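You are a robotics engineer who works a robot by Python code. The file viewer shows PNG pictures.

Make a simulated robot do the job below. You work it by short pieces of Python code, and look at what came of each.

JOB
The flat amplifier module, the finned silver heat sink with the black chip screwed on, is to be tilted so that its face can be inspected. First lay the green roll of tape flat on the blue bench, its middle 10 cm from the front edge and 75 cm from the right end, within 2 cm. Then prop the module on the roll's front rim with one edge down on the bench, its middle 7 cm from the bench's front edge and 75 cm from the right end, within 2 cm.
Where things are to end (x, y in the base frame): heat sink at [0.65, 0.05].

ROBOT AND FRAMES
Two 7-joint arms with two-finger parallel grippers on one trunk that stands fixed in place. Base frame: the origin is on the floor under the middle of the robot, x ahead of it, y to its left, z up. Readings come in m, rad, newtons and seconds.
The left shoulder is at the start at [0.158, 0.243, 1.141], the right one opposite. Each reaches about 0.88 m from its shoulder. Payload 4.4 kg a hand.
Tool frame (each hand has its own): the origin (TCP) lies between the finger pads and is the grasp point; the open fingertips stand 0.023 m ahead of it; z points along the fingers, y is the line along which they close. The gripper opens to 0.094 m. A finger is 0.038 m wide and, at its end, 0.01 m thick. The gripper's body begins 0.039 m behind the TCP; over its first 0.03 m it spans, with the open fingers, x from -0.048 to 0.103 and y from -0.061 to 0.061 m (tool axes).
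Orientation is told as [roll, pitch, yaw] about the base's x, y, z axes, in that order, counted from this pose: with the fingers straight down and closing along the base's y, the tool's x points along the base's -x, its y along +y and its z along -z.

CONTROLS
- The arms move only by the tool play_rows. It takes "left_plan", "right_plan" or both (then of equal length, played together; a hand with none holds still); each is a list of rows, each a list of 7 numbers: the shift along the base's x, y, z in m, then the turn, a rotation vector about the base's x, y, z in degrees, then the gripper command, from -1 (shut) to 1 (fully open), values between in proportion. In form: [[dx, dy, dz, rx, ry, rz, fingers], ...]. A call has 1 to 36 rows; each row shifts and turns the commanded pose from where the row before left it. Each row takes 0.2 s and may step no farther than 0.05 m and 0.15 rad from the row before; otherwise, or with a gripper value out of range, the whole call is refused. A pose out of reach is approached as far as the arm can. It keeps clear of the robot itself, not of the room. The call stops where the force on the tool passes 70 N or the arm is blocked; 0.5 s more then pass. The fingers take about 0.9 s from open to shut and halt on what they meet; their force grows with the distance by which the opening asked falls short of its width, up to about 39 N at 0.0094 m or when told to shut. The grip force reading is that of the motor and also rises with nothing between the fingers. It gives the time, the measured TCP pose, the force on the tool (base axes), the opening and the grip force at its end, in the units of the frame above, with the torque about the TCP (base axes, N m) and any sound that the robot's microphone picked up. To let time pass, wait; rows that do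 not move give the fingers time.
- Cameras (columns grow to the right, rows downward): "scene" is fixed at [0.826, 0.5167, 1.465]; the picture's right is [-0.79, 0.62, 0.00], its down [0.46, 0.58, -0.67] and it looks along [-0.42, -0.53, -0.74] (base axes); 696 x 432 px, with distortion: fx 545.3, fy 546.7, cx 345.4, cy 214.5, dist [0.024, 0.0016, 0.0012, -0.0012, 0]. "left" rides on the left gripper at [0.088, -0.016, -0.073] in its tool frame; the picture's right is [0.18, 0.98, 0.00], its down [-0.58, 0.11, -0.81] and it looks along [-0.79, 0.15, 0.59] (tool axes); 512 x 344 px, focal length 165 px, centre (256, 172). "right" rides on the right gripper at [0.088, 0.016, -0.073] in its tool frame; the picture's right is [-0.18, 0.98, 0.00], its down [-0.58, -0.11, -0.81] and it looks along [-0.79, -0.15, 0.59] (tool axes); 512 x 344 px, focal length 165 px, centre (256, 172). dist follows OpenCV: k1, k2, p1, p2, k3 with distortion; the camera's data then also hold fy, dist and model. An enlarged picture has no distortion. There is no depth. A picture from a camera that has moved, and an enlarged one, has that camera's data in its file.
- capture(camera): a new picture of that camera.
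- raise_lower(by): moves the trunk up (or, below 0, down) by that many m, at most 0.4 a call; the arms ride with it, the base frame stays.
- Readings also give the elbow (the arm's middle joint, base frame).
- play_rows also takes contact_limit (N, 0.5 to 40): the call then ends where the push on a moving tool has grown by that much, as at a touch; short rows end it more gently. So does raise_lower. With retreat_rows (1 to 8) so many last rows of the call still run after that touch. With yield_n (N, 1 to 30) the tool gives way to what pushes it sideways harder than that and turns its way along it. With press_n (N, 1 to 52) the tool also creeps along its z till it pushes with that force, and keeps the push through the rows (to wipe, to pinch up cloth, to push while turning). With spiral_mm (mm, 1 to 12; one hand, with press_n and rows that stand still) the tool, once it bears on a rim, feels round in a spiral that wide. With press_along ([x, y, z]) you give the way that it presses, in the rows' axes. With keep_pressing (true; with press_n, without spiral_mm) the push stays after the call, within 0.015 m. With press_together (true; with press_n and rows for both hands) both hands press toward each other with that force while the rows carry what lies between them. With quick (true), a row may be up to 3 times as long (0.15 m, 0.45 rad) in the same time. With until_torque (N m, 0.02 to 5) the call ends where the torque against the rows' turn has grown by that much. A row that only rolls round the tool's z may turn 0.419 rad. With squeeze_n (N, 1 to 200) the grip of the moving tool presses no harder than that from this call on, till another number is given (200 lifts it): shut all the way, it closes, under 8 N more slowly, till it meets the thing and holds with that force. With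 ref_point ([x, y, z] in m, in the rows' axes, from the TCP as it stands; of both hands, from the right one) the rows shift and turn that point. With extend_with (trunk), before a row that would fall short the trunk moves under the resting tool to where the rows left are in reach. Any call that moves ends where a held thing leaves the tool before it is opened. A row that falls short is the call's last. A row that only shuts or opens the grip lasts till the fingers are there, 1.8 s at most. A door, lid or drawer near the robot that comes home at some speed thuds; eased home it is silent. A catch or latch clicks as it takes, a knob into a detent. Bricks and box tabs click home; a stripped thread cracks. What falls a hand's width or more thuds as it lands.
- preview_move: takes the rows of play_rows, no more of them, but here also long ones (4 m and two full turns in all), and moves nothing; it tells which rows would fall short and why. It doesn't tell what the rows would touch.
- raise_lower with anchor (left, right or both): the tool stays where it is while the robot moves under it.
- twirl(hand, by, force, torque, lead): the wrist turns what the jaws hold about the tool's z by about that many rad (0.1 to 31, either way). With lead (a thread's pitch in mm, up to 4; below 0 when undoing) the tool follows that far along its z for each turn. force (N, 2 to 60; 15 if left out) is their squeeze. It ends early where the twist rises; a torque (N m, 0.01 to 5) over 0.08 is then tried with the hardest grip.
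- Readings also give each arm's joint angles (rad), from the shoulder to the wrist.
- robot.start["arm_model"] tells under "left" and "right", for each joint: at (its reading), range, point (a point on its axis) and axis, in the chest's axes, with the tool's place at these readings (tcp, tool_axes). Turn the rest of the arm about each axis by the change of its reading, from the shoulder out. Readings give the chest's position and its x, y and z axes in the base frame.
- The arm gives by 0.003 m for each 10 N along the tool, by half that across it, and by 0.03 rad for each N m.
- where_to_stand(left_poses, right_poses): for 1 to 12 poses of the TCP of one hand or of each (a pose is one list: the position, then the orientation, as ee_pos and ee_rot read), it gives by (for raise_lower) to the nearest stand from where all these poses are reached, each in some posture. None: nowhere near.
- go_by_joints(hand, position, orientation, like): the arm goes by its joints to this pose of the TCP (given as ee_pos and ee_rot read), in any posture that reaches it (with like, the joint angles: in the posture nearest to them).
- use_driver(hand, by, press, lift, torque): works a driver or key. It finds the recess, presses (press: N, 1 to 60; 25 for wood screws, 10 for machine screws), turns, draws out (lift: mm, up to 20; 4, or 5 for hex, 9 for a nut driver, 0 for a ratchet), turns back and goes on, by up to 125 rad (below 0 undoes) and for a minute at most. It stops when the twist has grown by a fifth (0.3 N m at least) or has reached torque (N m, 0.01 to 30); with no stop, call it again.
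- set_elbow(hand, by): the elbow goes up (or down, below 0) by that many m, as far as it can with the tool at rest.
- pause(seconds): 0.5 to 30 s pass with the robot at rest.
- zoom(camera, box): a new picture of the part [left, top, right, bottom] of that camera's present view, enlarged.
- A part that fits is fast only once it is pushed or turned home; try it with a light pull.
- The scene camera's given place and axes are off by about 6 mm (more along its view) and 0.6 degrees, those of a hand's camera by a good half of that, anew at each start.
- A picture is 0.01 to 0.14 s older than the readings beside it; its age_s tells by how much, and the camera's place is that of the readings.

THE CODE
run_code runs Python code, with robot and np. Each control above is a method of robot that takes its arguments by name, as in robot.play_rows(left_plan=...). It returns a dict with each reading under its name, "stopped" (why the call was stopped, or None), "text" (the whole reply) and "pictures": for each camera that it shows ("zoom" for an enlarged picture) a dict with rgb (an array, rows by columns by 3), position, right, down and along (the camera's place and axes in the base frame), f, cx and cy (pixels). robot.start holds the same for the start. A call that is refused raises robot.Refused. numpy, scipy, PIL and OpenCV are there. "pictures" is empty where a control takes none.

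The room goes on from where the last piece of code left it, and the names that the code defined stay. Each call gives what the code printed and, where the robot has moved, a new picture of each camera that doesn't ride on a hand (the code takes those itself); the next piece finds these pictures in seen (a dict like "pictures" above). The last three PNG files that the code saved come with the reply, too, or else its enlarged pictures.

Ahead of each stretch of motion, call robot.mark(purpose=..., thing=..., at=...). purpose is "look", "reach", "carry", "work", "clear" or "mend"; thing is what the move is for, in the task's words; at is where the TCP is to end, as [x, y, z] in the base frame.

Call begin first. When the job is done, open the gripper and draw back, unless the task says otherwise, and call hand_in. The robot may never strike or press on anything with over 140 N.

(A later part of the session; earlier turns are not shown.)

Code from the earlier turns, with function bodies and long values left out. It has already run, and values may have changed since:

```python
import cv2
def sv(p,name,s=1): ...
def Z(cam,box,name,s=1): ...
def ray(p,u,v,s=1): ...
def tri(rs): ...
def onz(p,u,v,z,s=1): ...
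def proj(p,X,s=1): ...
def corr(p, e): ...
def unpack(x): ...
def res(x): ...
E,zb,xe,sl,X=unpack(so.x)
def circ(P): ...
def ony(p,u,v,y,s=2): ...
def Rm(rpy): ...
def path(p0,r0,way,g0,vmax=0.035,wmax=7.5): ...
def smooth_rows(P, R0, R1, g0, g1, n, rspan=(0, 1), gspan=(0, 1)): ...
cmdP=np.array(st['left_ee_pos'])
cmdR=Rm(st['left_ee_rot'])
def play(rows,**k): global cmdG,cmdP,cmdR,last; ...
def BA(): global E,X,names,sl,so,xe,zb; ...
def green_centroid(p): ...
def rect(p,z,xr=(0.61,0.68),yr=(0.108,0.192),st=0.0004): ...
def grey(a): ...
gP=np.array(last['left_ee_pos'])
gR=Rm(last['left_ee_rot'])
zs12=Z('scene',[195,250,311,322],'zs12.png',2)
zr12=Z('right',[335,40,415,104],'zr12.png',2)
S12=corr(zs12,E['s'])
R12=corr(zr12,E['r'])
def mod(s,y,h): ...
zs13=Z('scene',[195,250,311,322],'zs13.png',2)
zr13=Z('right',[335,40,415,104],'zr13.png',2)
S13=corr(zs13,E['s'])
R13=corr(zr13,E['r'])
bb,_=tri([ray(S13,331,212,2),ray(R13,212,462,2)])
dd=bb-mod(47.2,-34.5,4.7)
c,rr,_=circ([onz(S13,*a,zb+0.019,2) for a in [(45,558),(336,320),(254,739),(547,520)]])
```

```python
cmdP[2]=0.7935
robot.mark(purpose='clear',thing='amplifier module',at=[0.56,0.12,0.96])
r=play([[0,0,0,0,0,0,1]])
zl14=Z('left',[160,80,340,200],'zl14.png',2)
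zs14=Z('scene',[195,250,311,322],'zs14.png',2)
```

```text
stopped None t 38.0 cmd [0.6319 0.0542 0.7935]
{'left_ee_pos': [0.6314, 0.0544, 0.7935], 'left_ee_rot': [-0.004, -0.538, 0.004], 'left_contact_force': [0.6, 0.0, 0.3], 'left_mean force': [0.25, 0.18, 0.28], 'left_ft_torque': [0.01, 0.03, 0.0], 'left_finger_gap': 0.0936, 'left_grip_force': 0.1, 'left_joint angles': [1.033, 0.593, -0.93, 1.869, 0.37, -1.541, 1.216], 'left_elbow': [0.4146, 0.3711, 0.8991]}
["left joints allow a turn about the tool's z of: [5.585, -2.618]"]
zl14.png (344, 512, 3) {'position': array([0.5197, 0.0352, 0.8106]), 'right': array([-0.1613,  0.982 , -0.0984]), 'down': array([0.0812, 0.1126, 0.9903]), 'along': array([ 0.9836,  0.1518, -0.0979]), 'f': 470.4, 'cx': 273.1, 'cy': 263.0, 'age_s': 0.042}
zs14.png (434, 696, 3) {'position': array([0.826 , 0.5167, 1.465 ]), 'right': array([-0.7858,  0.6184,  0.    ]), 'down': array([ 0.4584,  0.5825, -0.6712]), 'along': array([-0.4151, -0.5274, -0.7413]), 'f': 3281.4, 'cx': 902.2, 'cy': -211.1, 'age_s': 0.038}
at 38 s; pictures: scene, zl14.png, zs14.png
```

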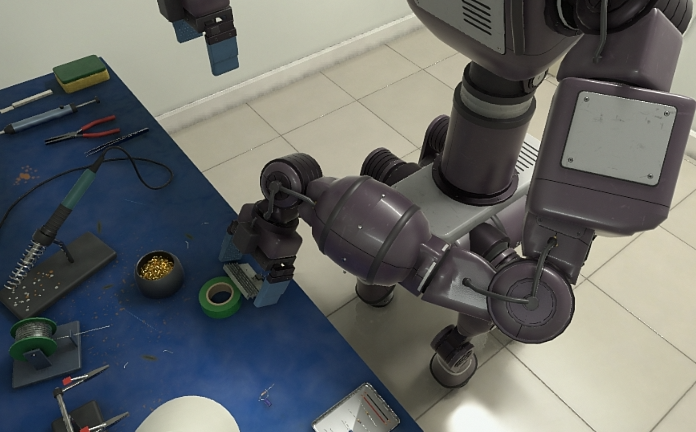

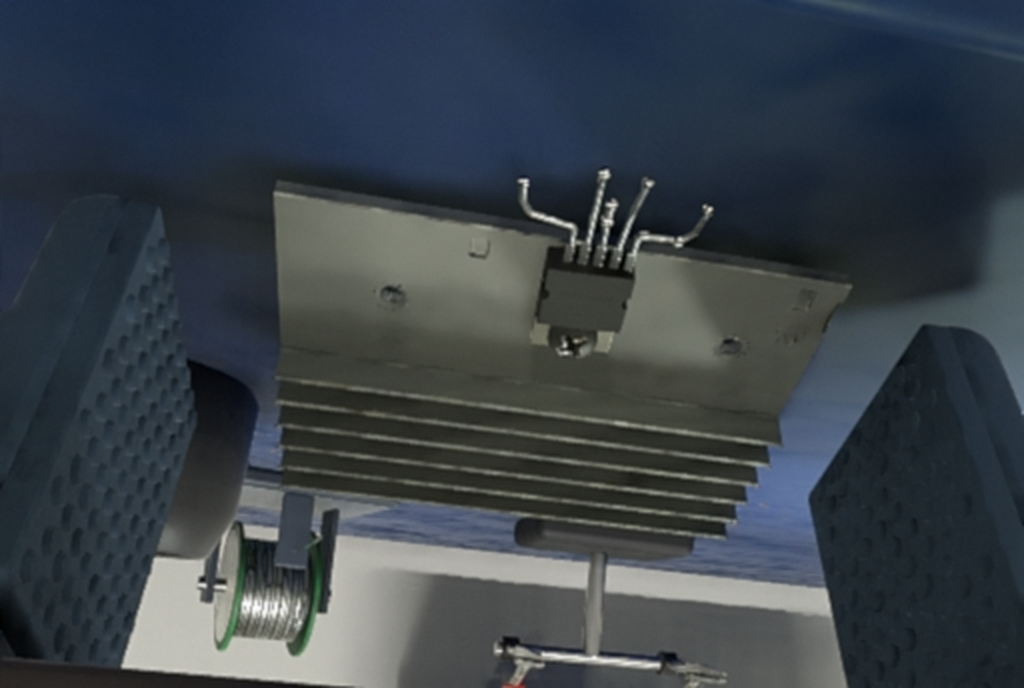

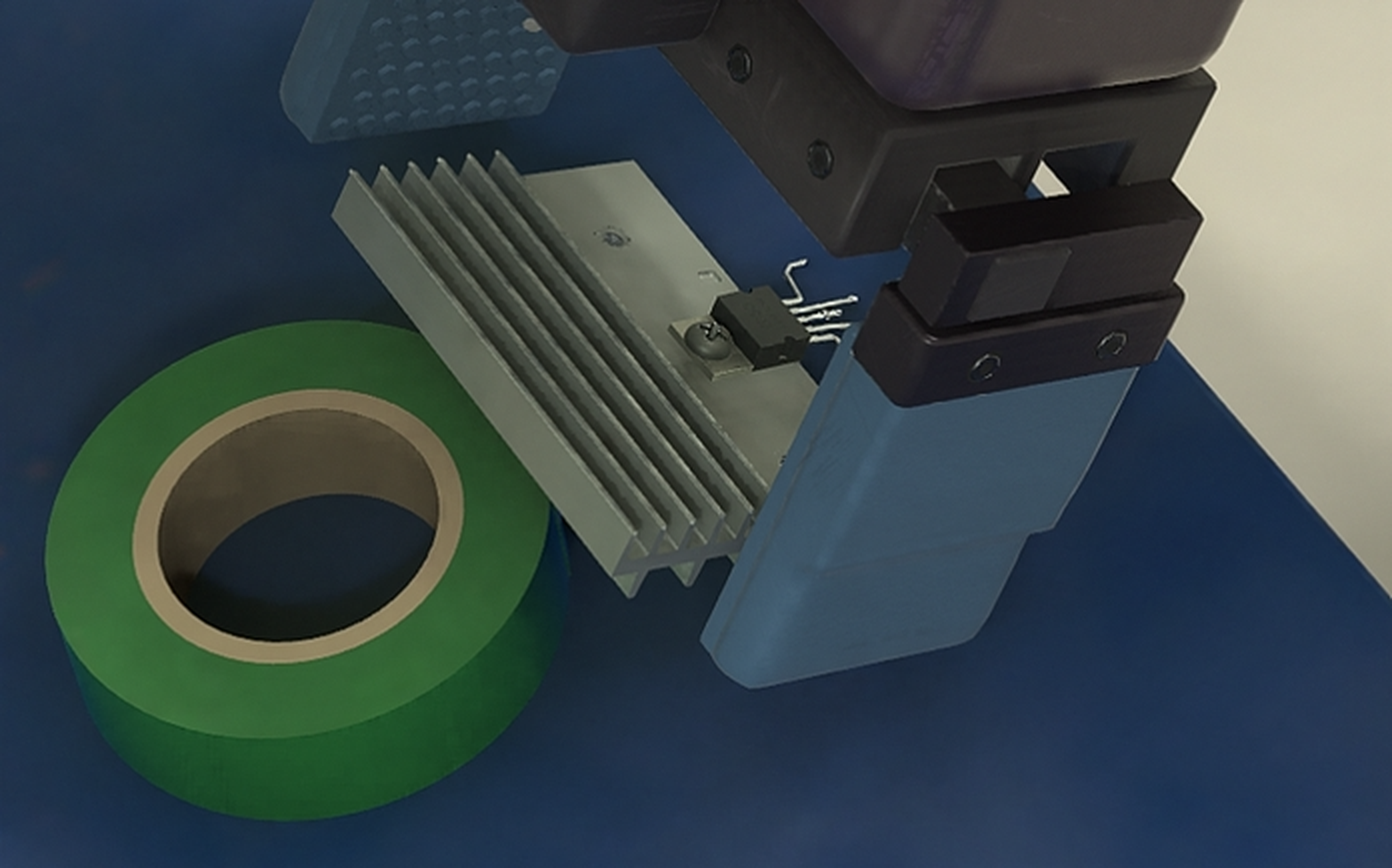

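```python
tg=np.array([0.56,0.14,0.96])
robot.mark(purpose='clear',thing='amplifier module',at=list(map(float,tg)))
a=cmdP+np.array([-0.515,0,0.857])*0.09
rows=smooth_rows([cmdP,a,a,tg],cmdR,cmdR,1,1,10)
print(robot.preview_move(left_plan=rows)['text'])
r=play(rows)
zs15=Z('scene',[195,250,311,322],'zs15.png',2)
robot.pause(seconds=5)
zs16=Z('scene',[195,250,311,322],'zs16.png',2)
zr16=Z('right',[335,40,415,104],'zr16.png',2)
Lf=robot.capture(camera='left')['pictures']['left'];u,v=proj(Lf,[0.655,0.055,0.775])[0]
zl16=Z('left',[int(u-51),int(v-34),int(u+51),int(v+34)],'zl16.png',2)
g=lambda p:cv2.cvtColor(np.asarray(p['rgb']).astype(np.uint8),cv2.COLOR_RGB2GRAY).astype(np.float32)
print('creep px',cv2.phaseCorrelate(g(zs15)[60:310,160:460].copy(),g(zs16)[60:310,160:460].copy()),cv2.phaseCorrelate(g(zs14)[80:280,160:340].copy(),g(zs16)[80:280,160:340].copy()))
```

```text
every row is in reach
stopped None t 40.4 cmd [0.56 0.14 0.96]
{'left_ee_pos': [0.5595, 0.1406, 0.9588], 'left_ee_rot': [-0.004, -0.538, 0.004], 'left_contact_force': [0.0, 0.0, 0.9], 'left_ft_torque': [-0.03, 0.0, 0.01], 'left_finger_gap': 0.0936, 'left_grip_force': 0.0, 'left_joint angles': [1.126, 0.922, -0.747, 2.363, 0.745, -1.819, 1.339], 'left_elbow': [0.4191, 0.4679, 0.9921]}
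["left joints allow a turn about the tool's z of: [5.411, -1.92]"]
zs15.png (434, 696, 3) {'position': array([0.826 , 0.5167, 1.465 ]), 'right': array([-0.7858,  0.6184,  0.    ]), 'down': array([ 0.4584,  0.5825, -0.6712]), 'along': array([-0.4151, -0.5274, -0.7413]), 'f': 3281.4, 'cx': 902.2, 'cy': -211.1, 'age_s': 0.046}
zs16.png (434, 696, 3) {'position': array([0.826 , 0.5167, 1.465 ]), 'right': array([-0.7858,  0.6184,  0.    ]), 'down': array([ 0.4584,  0.5825, -0.6712]), 'along': array([-0.4151, -0.5274, -0.7413]), 'f': 3281.4, 'cx': 902.2, 'cy': -211.1, 'age_s': 0.023}
zr16.png (344, 512, 3) {'position': array([ 0.4666, -0.1274,  1.1288]), 'right': array([0.1839, 0.983 , 0.0005]), 'down': array([ 0.5817, -0.1093,  0.8061]), 'along': array([ 0.7924, -0.148 , -0.5918]), 'f': 888.8, 'cx': -383.6, 'cy': 709.5, 'age_s': 0.037}
Traceback (most recent call last):
  File "code23", line 13, in <module>
    zl16=Z('left',[int(u-51),int(v-34),int(u+51),int(v+34)],'zl16.png',2)
  File "code2", line 3, in Z
    p=robot.zoom(camera=cam,box=box)['pictures']['zoom']
      ~~~~~~~~~~^^^^^^^^^^^^^^^^^^^^
Refused: -7 is not a number from 0 to 344
at 45 s; pictures: scene, zs15.png, zs16.png, zr16.png
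```

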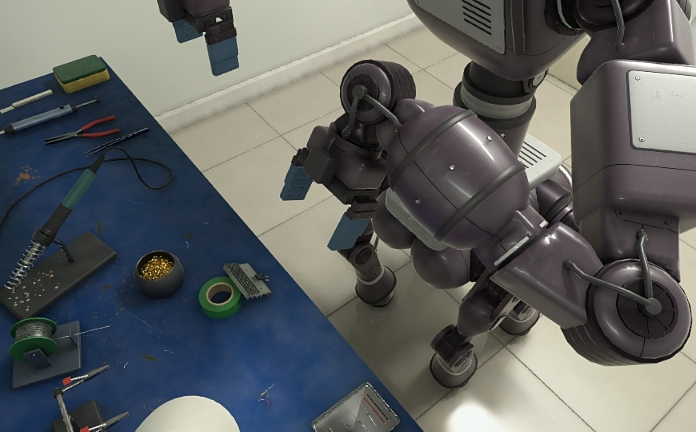

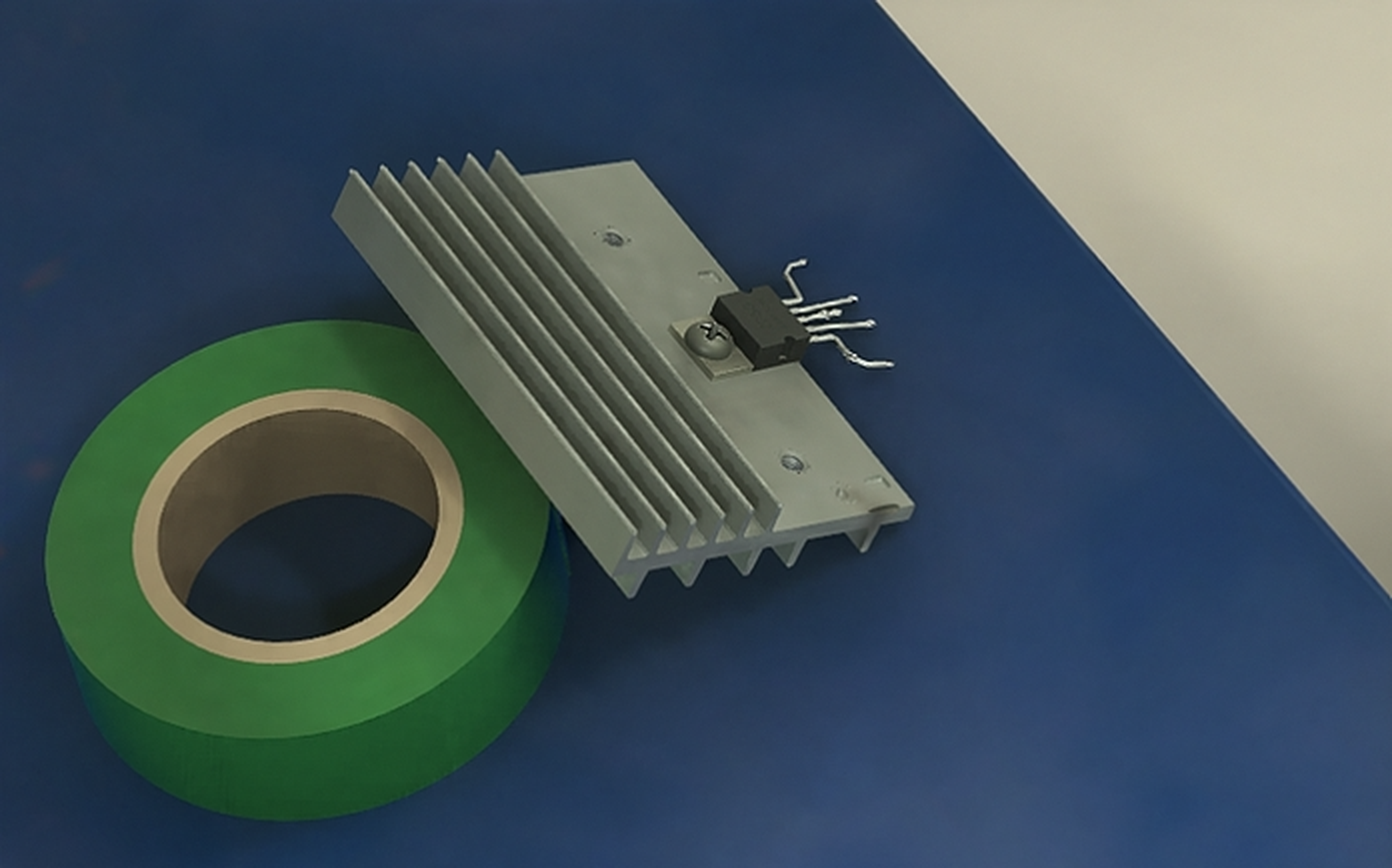

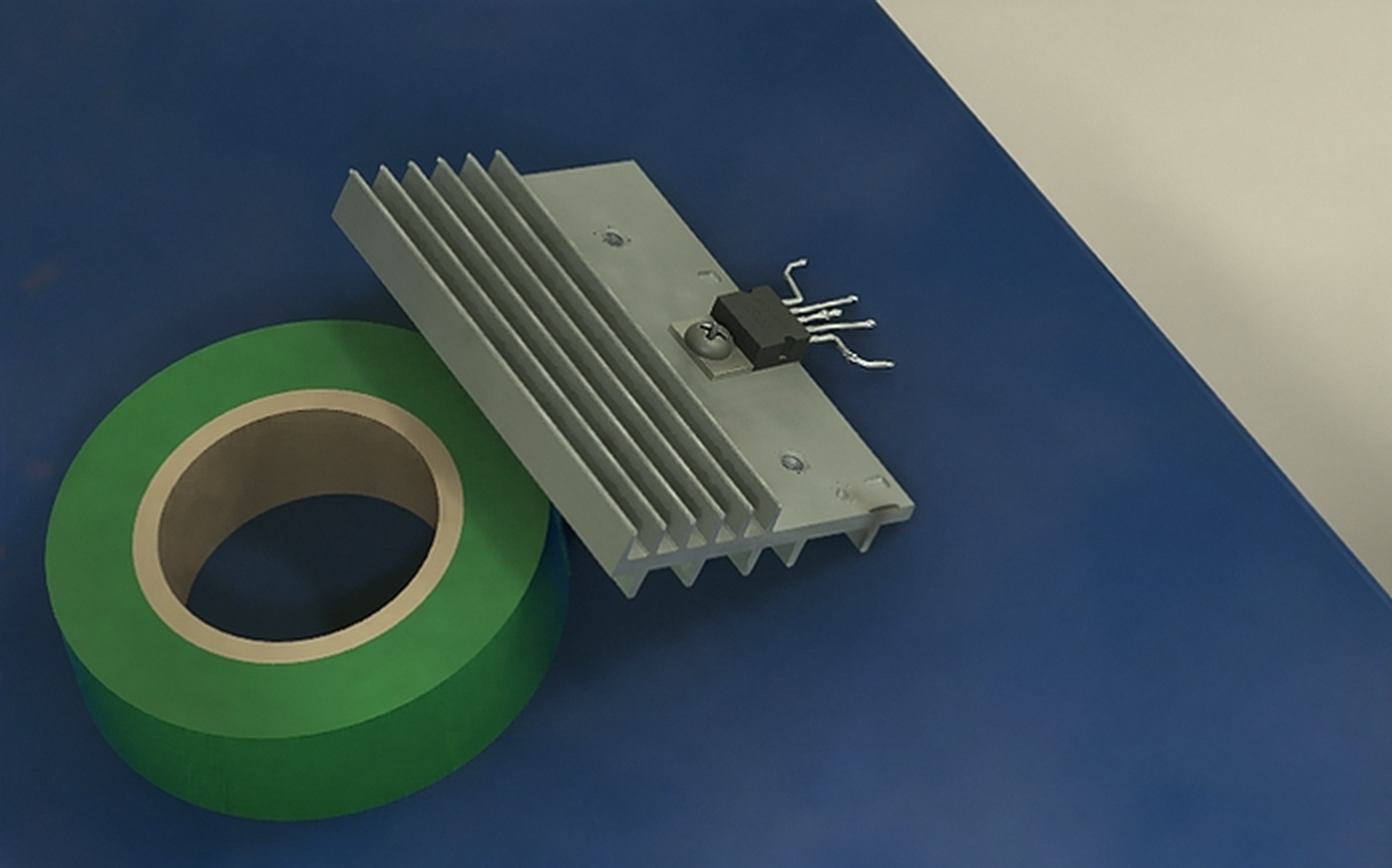

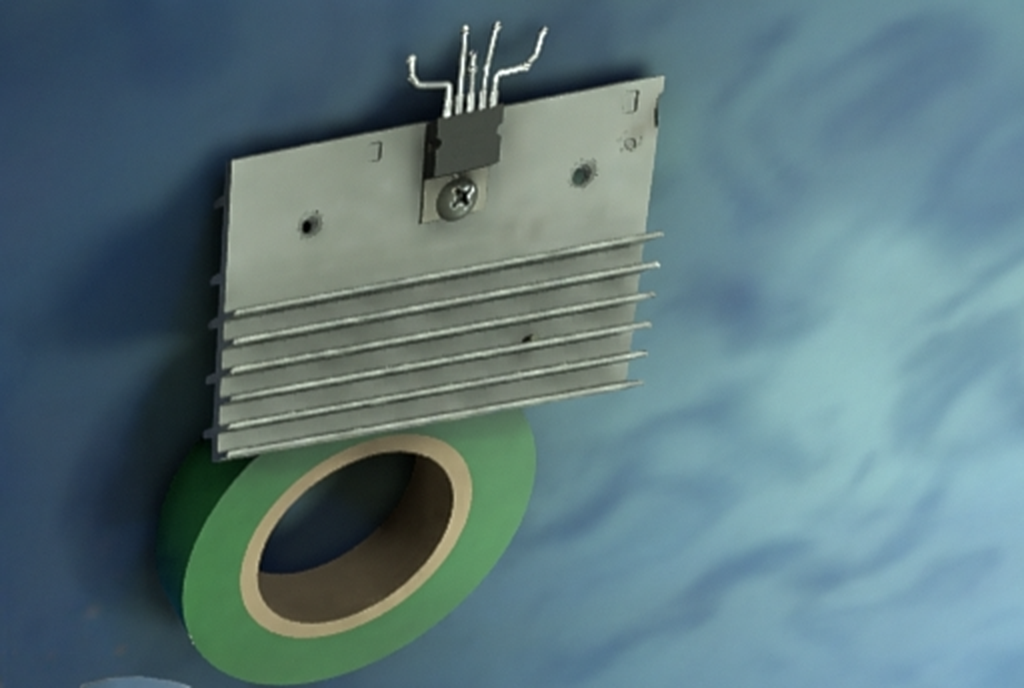

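```python
S=corr(zs16,E['s']);Rr=corr(zr16,E['r'])
F={k:tri([ray(S,*a,2),ray(Rr,*b,2)])[0] for k,(a,b) in {'A':((634,160),(232,160)),'B':((914,505),(664,77)),'bf-':((352,170),(226,456)),'bf+':((635,535),(643,384)),'ff-':((499,150),(235,313)),'ff+':((780,507),(663,234))}.items()}
for k in F:print(k,F[k])
mid=(F['A']+F['B']+F['bf-']+F['bf+'])/4;d=F['bf-']+F['bf+']-F['ff-']-F['ff+']
print('module',mid,'from front',mid[0]-xe,'from right',mid[1]-X['b_corner'][1],'tilt',np.degrees(np.arctan2(d[2],d[0])))
print('roll',c,c[0]-xe,c[1]-X['b_corner'][1],'edge',onz(S,877,0,zb,2))
g=lambda p:cv2.cvtColor(np.asarray(p['rgb']).astype(np.uint8),cv2.COLOR_RGB2GRAY).astype(np.float32)
print('creep px',cv2.phaseCorrelate(g(zs14)[80:280,160:340].copy(),g(zs16)[80:280,160:340].copy()))
```

```text
A [0.6198 0.021  0.7652]
B [0.6203 0.0897 0.7655]
bf- [0.6574 0.0205 0.7933]
bf+ [0.6577 0.0898 0.7934]
ff- [0.6379 0.0208 0.7819]
ff+ [0.6383 0.0899 0.7818]
module [0.6388 0.0553 0.7793] from front 0.060658218005167686 from right 0.7466808855319448 tilt 30.558755885918412
roll [0.6867 0.055 ] 0.10849194827943132 0.7464284691671867 edge [0.5784 0.0154 0.7617]
creep px ((0.036477404189596996, -0.18914696797810393), 0.8669598236083984)
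at 45 s; pictures: none, as the robot has not moved
```

Request:
hand_in()

```text
Handed in.
```

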